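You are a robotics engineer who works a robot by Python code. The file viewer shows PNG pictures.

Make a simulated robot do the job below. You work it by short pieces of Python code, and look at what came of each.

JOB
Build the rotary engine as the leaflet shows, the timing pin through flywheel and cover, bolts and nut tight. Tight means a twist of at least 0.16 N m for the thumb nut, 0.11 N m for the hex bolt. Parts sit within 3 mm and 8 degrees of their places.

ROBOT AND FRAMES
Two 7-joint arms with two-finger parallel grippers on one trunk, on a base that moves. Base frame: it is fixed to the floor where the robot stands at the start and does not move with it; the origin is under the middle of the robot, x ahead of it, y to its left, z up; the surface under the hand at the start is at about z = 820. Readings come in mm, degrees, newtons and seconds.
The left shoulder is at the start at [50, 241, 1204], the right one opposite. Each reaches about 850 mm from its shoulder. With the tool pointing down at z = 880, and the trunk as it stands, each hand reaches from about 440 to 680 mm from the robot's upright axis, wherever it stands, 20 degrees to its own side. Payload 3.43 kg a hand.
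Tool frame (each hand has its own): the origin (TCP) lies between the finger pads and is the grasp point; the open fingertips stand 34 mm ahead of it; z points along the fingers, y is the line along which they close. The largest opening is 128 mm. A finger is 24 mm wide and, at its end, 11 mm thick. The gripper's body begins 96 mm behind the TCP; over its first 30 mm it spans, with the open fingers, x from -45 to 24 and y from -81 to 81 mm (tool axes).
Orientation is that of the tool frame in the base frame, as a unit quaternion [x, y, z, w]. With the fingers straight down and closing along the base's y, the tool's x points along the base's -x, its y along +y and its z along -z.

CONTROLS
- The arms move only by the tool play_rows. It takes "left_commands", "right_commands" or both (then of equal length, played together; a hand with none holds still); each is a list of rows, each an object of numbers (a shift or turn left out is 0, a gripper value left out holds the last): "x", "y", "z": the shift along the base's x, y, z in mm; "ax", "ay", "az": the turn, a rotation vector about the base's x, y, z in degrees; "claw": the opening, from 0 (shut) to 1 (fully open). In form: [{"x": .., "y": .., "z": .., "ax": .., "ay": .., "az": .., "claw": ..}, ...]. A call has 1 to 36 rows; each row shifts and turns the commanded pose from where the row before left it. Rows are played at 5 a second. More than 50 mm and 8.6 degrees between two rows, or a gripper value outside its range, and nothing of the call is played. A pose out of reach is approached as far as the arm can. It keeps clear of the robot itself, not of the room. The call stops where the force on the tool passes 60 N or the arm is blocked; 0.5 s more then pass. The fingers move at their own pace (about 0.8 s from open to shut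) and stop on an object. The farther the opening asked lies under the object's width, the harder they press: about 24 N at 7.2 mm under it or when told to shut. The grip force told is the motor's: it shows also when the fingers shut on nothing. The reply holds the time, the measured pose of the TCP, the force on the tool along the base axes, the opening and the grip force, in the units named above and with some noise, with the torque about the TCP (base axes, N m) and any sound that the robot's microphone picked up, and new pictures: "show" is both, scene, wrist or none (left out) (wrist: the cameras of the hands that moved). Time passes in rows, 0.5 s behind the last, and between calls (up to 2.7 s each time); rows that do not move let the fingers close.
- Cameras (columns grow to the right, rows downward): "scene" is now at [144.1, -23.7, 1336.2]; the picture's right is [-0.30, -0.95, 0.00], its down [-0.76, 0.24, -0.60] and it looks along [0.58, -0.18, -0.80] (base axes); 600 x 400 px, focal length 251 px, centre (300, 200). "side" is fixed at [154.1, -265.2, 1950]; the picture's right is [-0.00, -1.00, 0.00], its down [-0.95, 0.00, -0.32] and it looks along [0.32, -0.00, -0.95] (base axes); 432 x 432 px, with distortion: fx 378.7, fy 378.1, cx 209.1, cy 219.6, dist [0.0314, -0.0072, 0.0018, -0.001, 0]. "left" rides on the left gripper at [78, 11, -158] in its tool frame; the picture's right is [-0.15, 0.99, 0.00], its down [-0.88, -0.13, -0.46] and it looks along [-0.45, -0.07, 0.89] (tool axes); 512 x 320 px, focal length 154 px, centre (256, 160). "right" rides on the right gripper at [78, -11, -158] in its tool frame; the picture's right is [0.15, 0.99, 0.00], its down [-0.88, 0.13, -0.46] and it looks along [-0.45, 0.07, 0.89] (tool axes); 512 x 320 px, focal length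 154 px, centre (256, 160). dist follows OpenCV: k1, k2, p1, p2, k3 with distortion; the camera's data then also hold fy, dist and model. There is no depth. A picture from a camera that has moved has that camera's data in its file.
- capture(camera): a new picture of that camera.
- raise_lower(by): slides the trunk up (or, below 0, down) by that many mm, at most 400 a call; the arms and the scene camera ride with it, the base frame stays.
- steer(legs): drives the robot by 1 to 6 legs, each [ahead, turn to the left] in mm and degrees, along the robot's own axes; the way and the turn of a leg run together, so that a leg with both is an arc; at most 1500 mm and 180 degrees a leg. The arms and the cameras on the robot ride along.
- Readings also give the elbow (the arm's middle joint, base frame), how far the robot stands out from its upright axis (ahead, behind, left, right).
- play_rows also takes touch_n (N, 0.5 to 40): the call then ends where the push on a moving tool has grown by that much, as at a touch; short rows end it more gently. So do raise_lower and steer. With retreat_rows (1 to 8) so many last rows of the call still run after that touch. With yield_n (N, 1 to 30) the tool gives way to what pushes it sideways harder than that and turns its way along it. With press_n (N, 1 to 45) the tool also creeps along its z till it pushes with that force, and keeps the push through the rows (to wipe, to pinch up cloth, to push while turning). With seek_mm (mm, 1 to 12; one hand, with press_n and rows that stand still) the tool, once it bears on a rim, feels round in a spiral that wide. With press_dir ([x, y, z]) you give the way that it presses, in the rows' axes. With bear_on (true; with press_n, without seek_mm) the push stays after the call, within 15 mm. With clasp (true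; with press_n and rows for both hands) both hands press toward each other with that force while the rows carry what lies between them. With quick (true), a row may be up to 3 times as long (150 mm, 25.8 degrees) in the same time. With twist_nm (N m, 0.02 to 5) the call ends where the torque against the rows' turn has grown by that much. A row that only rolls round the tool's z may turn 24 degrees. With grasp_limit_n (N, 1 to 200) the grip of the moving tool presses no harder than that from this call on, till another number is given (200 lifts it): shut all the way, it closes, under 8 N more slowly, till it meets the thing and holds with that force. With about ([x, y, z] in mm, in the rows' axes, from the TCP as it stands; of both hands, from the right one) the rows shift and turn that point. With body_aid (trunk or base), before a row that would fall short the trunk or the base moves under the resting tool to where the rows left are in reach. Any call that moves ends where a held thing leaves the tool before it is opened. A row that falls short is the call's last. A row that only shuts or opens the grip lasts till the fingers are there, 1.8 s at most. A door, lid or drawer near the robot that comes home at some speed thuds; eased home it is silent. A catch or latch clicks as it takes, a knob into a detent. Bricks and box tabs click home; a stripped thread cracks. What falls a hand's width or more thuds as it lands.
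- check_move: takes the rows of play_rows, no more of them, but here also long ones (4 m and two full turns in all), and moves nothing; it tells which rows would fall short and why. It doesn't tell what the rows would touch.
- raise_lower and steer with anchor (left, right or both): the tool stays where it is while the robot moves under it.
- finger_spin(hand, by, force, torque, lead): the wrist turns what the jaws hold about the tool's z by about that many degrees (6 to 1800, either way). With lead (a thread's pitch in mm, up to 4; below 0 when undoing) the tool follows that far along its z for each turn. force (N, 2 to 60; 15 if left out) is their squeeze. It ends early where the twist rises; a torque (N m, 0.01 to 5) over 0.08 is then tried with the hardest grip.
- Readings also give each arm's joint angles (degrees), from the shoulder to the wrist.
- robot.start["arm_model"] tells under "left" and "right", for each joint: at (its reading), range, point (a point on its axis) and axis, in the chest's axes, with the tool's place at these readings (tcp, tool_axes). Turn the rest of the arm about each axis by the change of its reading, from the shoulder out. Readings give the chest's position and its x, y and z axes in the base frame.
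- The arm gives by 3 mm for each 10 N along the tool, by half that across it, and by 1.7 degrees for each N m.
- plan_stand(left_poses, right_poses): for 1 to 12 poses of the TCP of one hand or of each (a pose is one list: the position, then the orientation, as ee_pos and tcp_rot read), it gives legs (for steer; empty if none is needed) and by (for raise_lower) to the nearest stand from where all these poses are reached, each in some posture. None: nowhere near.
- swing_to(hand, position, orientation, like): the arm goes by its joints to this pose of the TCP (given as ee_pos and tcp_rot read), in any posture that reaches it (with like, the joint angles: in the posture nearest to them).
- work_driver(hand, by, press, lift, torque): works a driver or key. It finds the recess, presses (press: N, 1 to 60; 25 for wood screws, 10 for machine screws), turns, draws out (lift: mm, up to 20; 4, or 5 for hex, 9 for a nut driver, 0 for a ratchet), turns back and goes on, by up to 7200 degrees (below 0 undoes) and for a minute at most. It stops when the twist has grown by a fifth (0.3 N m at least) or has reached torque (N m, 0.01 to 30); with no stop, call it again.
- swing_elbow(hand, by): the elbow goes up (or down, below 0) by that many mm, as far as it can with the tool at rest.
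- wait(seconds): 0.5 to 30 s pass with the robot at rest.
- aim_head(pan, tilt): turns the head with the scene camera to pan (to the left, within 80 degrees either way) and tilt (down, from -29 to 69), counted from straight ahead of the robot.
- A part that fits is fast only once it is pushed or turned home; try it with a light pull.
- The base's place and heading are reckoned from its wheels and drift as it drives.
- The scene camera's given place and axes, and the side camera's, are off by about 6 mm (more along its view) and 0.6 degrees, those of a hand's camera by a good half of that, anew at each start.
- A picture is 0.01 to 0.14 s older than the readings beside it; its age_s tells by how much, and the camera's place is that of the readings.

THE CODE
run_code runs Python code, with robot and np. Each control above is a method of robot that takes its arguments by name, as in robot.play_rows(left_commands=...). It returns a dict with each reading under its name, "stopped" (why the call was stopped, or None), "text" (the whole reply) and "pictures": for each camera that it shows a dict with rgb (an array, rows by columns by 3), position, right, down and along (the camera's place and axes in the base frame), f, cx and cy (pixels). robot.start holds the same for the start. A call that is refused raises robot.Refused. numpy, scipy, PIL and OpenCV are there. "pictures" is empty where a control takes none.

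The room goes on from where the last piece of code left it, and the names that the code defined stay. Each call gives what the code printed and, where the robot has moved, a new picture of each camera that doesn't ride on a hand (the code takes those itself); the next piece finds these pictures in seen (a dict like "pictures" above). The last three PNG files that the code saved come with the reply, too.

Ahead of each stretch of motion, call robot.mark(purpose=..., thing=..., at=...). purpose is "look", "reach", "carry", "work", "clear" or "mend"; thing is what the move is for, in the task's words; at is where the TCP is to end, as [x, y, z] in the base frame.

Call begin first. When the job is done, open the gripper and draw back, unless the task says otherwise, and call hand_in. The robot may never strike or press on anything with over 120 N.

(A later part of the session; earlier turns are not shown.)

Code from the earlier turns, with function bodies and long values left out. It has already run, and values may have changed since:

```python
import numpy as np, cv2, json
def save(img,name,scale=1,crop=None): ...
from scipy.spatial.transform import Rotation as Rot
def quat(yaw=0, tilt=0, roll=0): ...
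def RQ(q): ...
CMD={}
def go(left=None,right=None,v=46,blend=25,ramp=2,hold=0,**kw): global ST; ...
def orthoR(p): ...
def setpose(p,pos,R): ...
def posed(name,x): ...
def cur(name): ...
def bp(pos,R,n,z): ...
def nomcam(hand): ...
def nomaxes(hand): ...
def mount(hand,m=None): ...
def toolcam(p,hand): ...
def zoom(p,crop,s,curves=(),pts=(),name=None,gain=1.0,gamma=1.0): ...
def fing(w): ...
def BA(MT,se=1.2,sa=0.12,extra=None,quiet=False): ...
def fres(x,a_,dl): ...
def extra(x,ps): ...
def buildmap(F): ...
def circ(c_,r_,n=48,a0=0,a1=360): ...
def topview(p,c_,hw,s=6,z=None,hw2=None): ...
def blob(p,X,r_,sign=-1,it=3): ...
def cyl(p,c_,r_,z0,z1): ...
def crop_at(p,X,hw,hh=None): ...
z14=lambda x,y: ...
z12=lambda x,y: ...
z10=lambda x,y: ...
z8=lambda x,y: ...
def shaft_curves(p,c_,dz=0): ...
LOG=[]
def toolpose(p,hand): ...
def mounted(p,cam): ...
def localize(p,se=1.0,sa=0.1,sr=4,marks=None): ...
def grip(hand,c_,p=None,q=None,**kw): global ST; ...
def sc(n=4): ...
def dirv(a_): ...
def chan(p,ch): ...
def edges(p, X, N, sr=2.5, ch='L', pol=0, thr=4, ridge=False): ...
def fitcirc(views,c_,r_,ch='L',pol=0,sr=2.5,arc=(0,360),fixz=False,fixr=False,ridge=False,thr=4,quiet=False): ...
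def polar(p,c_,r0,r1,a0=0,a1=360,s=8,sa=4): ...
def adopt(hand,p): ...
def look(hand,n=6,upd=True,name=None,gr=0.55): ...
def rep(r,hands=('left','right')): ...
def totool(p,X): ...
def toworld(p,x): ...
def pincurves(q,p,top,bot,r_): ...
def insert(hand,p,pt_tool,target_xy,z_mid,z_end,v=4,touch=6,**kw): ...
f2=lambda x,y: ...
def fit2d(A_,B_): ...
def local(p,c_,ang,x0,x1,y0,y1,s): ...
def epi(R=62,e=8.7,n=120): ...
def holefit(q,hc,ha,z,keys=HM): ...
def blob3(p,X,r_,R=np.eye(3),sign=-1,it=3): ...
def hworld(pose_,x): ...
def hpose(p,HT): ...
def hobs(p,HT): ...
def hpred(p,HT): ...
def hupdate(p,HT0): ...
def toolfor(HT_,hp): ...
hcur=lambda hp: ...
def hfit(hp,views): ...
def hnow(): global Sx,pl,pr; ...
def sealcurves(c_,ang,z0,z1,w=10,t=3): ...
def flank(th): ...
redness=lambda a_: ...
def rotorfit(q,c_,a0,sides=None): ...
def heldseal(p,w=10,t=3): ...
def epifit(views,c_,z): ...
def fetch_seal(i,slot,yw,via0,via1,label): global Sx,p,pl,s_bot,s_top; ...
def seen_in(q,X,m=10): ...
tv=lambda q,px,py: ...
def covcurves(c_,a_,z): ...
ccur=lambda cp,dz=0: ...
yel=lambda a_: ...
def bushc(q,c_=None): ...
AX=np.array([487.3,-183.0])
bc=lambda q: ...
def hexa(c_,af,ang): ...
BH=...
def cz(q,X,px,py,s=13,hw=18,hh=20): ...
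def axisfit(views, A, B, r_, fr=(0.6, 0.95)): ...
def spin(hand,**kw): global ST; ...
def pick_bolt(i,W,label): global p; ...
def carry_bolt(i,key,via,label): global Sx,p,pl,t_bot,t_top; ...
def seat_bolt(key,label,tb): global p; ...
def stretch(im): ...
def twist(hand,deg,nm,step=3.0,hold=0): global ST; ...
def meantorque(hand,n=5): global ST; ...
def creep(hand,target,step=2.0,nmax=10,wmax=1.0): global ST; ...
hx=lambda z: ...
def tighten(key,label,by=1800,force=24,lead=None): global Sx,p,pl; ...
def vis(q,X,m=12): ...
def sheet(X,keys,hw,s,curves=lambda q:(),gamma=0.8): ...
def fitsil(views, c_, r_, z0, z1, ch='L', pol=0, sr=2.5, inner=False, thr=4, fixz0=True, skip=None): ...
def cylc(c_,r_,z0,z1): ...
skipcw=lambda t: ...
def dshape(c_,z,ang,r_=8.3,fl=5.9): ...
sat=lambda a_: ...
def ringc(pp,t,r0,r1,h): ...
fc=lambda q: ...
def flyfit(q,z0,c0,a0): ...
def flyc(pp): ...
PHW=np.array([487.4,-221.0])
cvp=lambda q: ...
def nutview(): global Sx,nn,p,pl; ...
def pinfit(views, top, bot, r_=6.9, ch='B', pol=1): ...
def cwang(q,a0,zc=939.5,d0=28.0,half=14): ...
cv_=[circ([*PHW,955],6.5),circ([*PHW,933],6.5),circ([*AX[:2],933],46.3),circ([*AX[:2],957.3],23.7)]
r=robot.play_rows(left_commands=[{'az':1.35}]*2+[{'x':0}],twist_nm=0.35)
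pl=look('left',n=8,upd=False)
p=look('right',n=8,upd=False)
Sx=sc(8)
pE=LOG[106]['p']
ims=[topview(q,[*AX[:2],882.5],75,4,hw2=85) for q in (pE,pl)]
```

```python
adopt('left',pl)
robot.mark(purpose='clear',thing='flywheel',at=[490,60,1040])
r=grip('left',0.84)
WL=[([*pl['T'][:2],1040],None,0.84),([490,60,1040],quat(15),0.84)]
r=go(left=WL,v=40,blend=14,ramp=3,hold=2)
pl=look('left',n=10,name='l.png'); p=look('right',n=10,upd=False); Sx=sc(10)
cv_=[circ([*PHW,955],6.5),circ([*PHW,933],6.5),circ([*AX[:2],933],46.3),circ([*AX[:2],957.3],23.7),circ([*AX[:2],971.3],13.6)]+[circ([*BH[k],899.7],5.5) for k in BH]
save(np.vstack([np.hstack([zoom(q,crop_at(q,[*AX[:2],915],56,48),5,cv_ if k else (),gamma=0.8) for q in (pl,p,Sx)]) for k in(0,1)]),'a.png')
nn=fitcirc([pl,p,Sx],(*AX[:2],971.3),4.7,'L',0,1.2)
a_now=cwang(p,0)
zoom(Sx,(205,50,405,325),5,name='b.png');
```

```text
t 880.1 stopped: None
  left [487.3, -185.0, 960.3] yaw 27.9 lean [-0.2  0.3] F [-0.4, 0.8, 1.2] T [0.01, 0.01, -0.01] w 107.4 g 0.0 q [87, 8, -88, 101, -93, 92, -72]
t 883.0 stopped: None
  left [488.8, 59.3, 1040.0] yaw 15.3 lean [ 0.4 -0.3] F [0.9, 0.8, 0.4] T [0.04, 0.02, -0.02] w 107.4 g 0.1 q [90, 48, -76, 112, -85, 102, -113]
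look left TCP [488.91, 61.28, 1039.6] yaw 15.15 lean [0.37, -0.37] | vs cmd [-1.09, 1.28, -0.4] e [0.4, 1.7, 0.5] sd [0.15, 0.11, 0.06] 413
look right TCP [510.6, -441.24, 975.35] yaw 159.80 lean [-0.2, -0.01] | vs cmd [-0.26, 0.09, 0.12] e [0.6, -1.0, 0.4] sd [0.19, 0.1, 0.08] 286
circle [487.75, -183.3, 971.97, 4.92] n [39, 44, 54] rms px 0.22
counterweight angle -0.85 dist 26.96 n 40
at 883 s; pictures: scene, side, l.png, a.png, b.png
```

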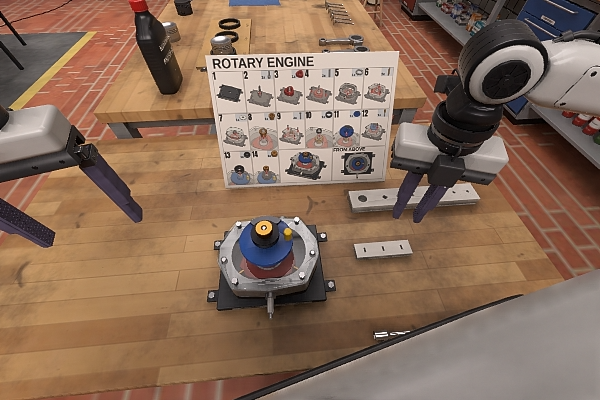

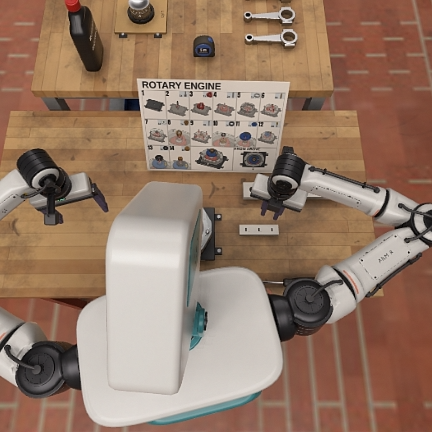

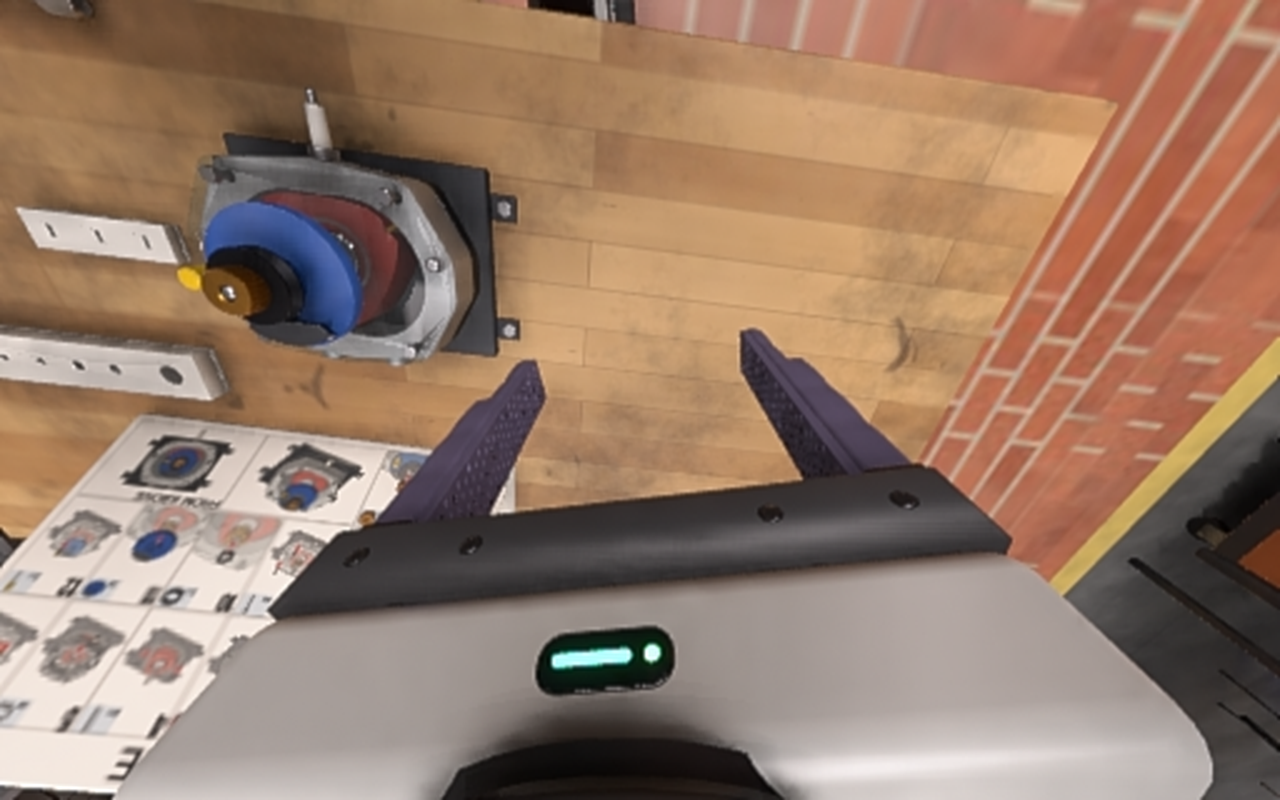

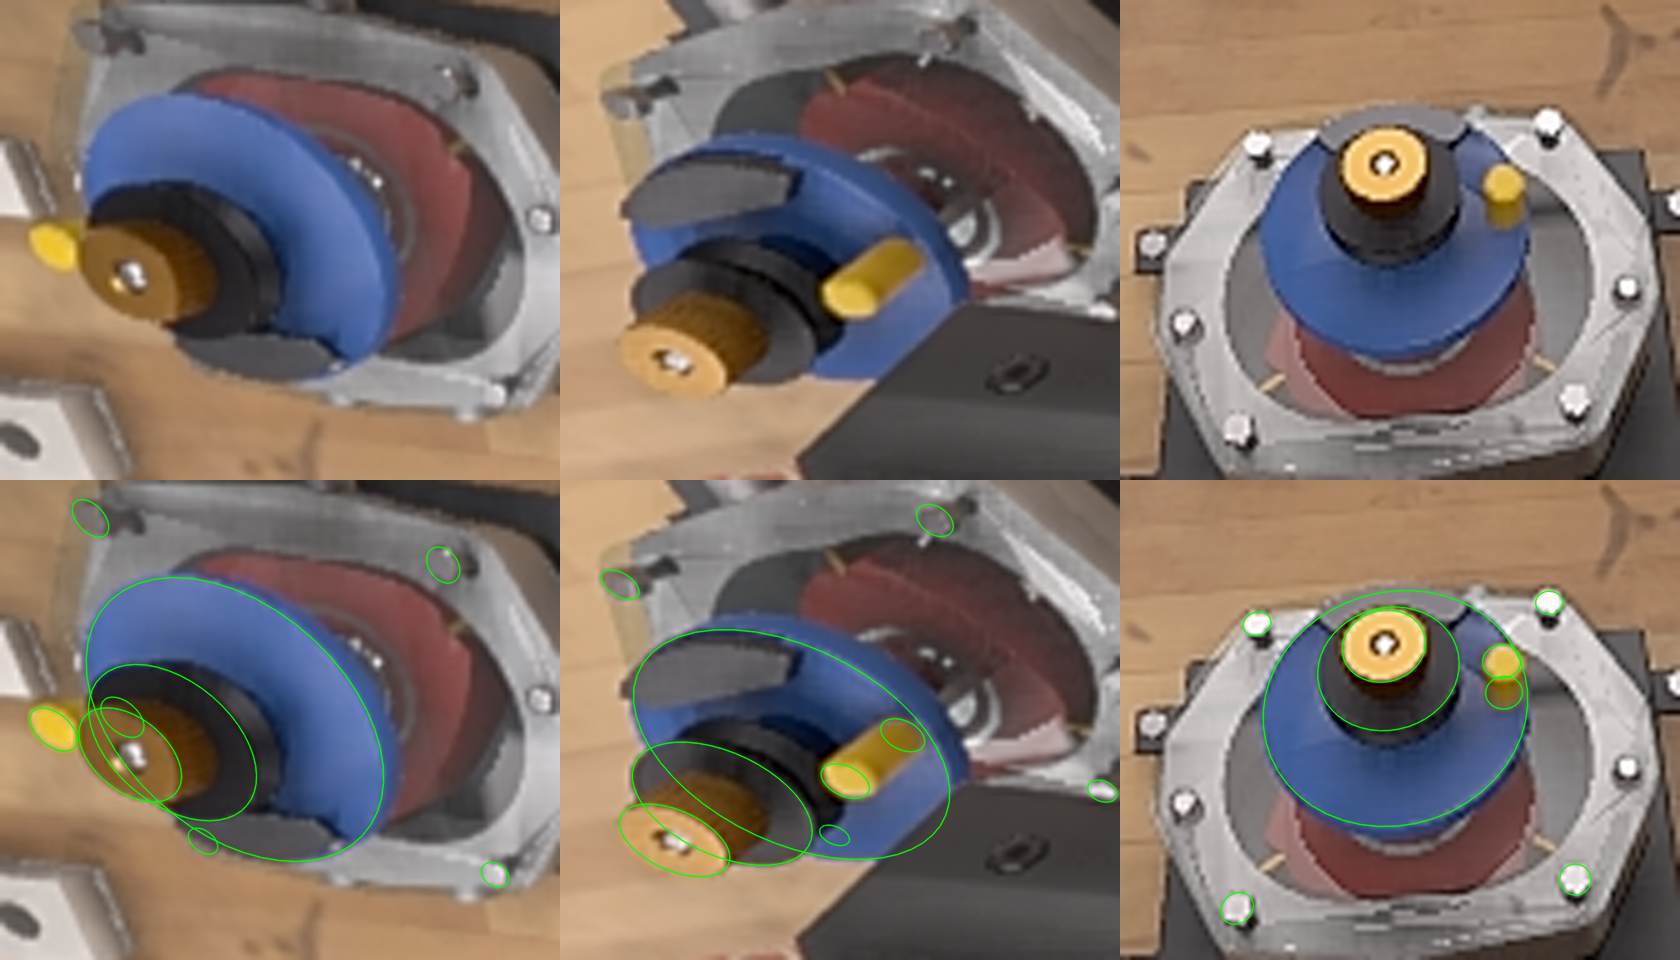

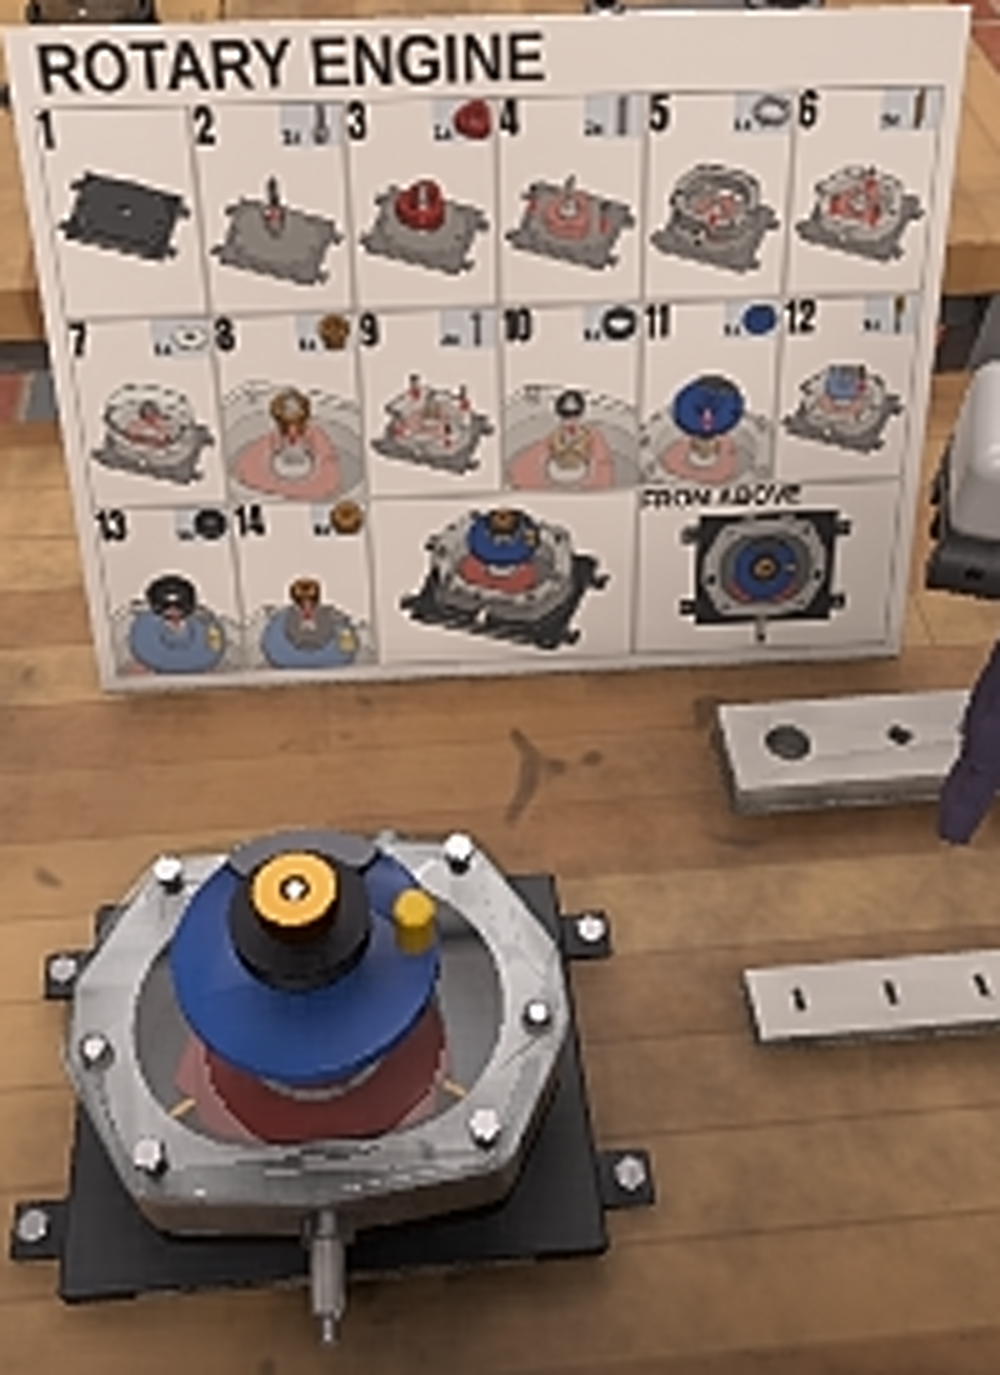

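Request:
hand_in()

```text
Handed in.
```

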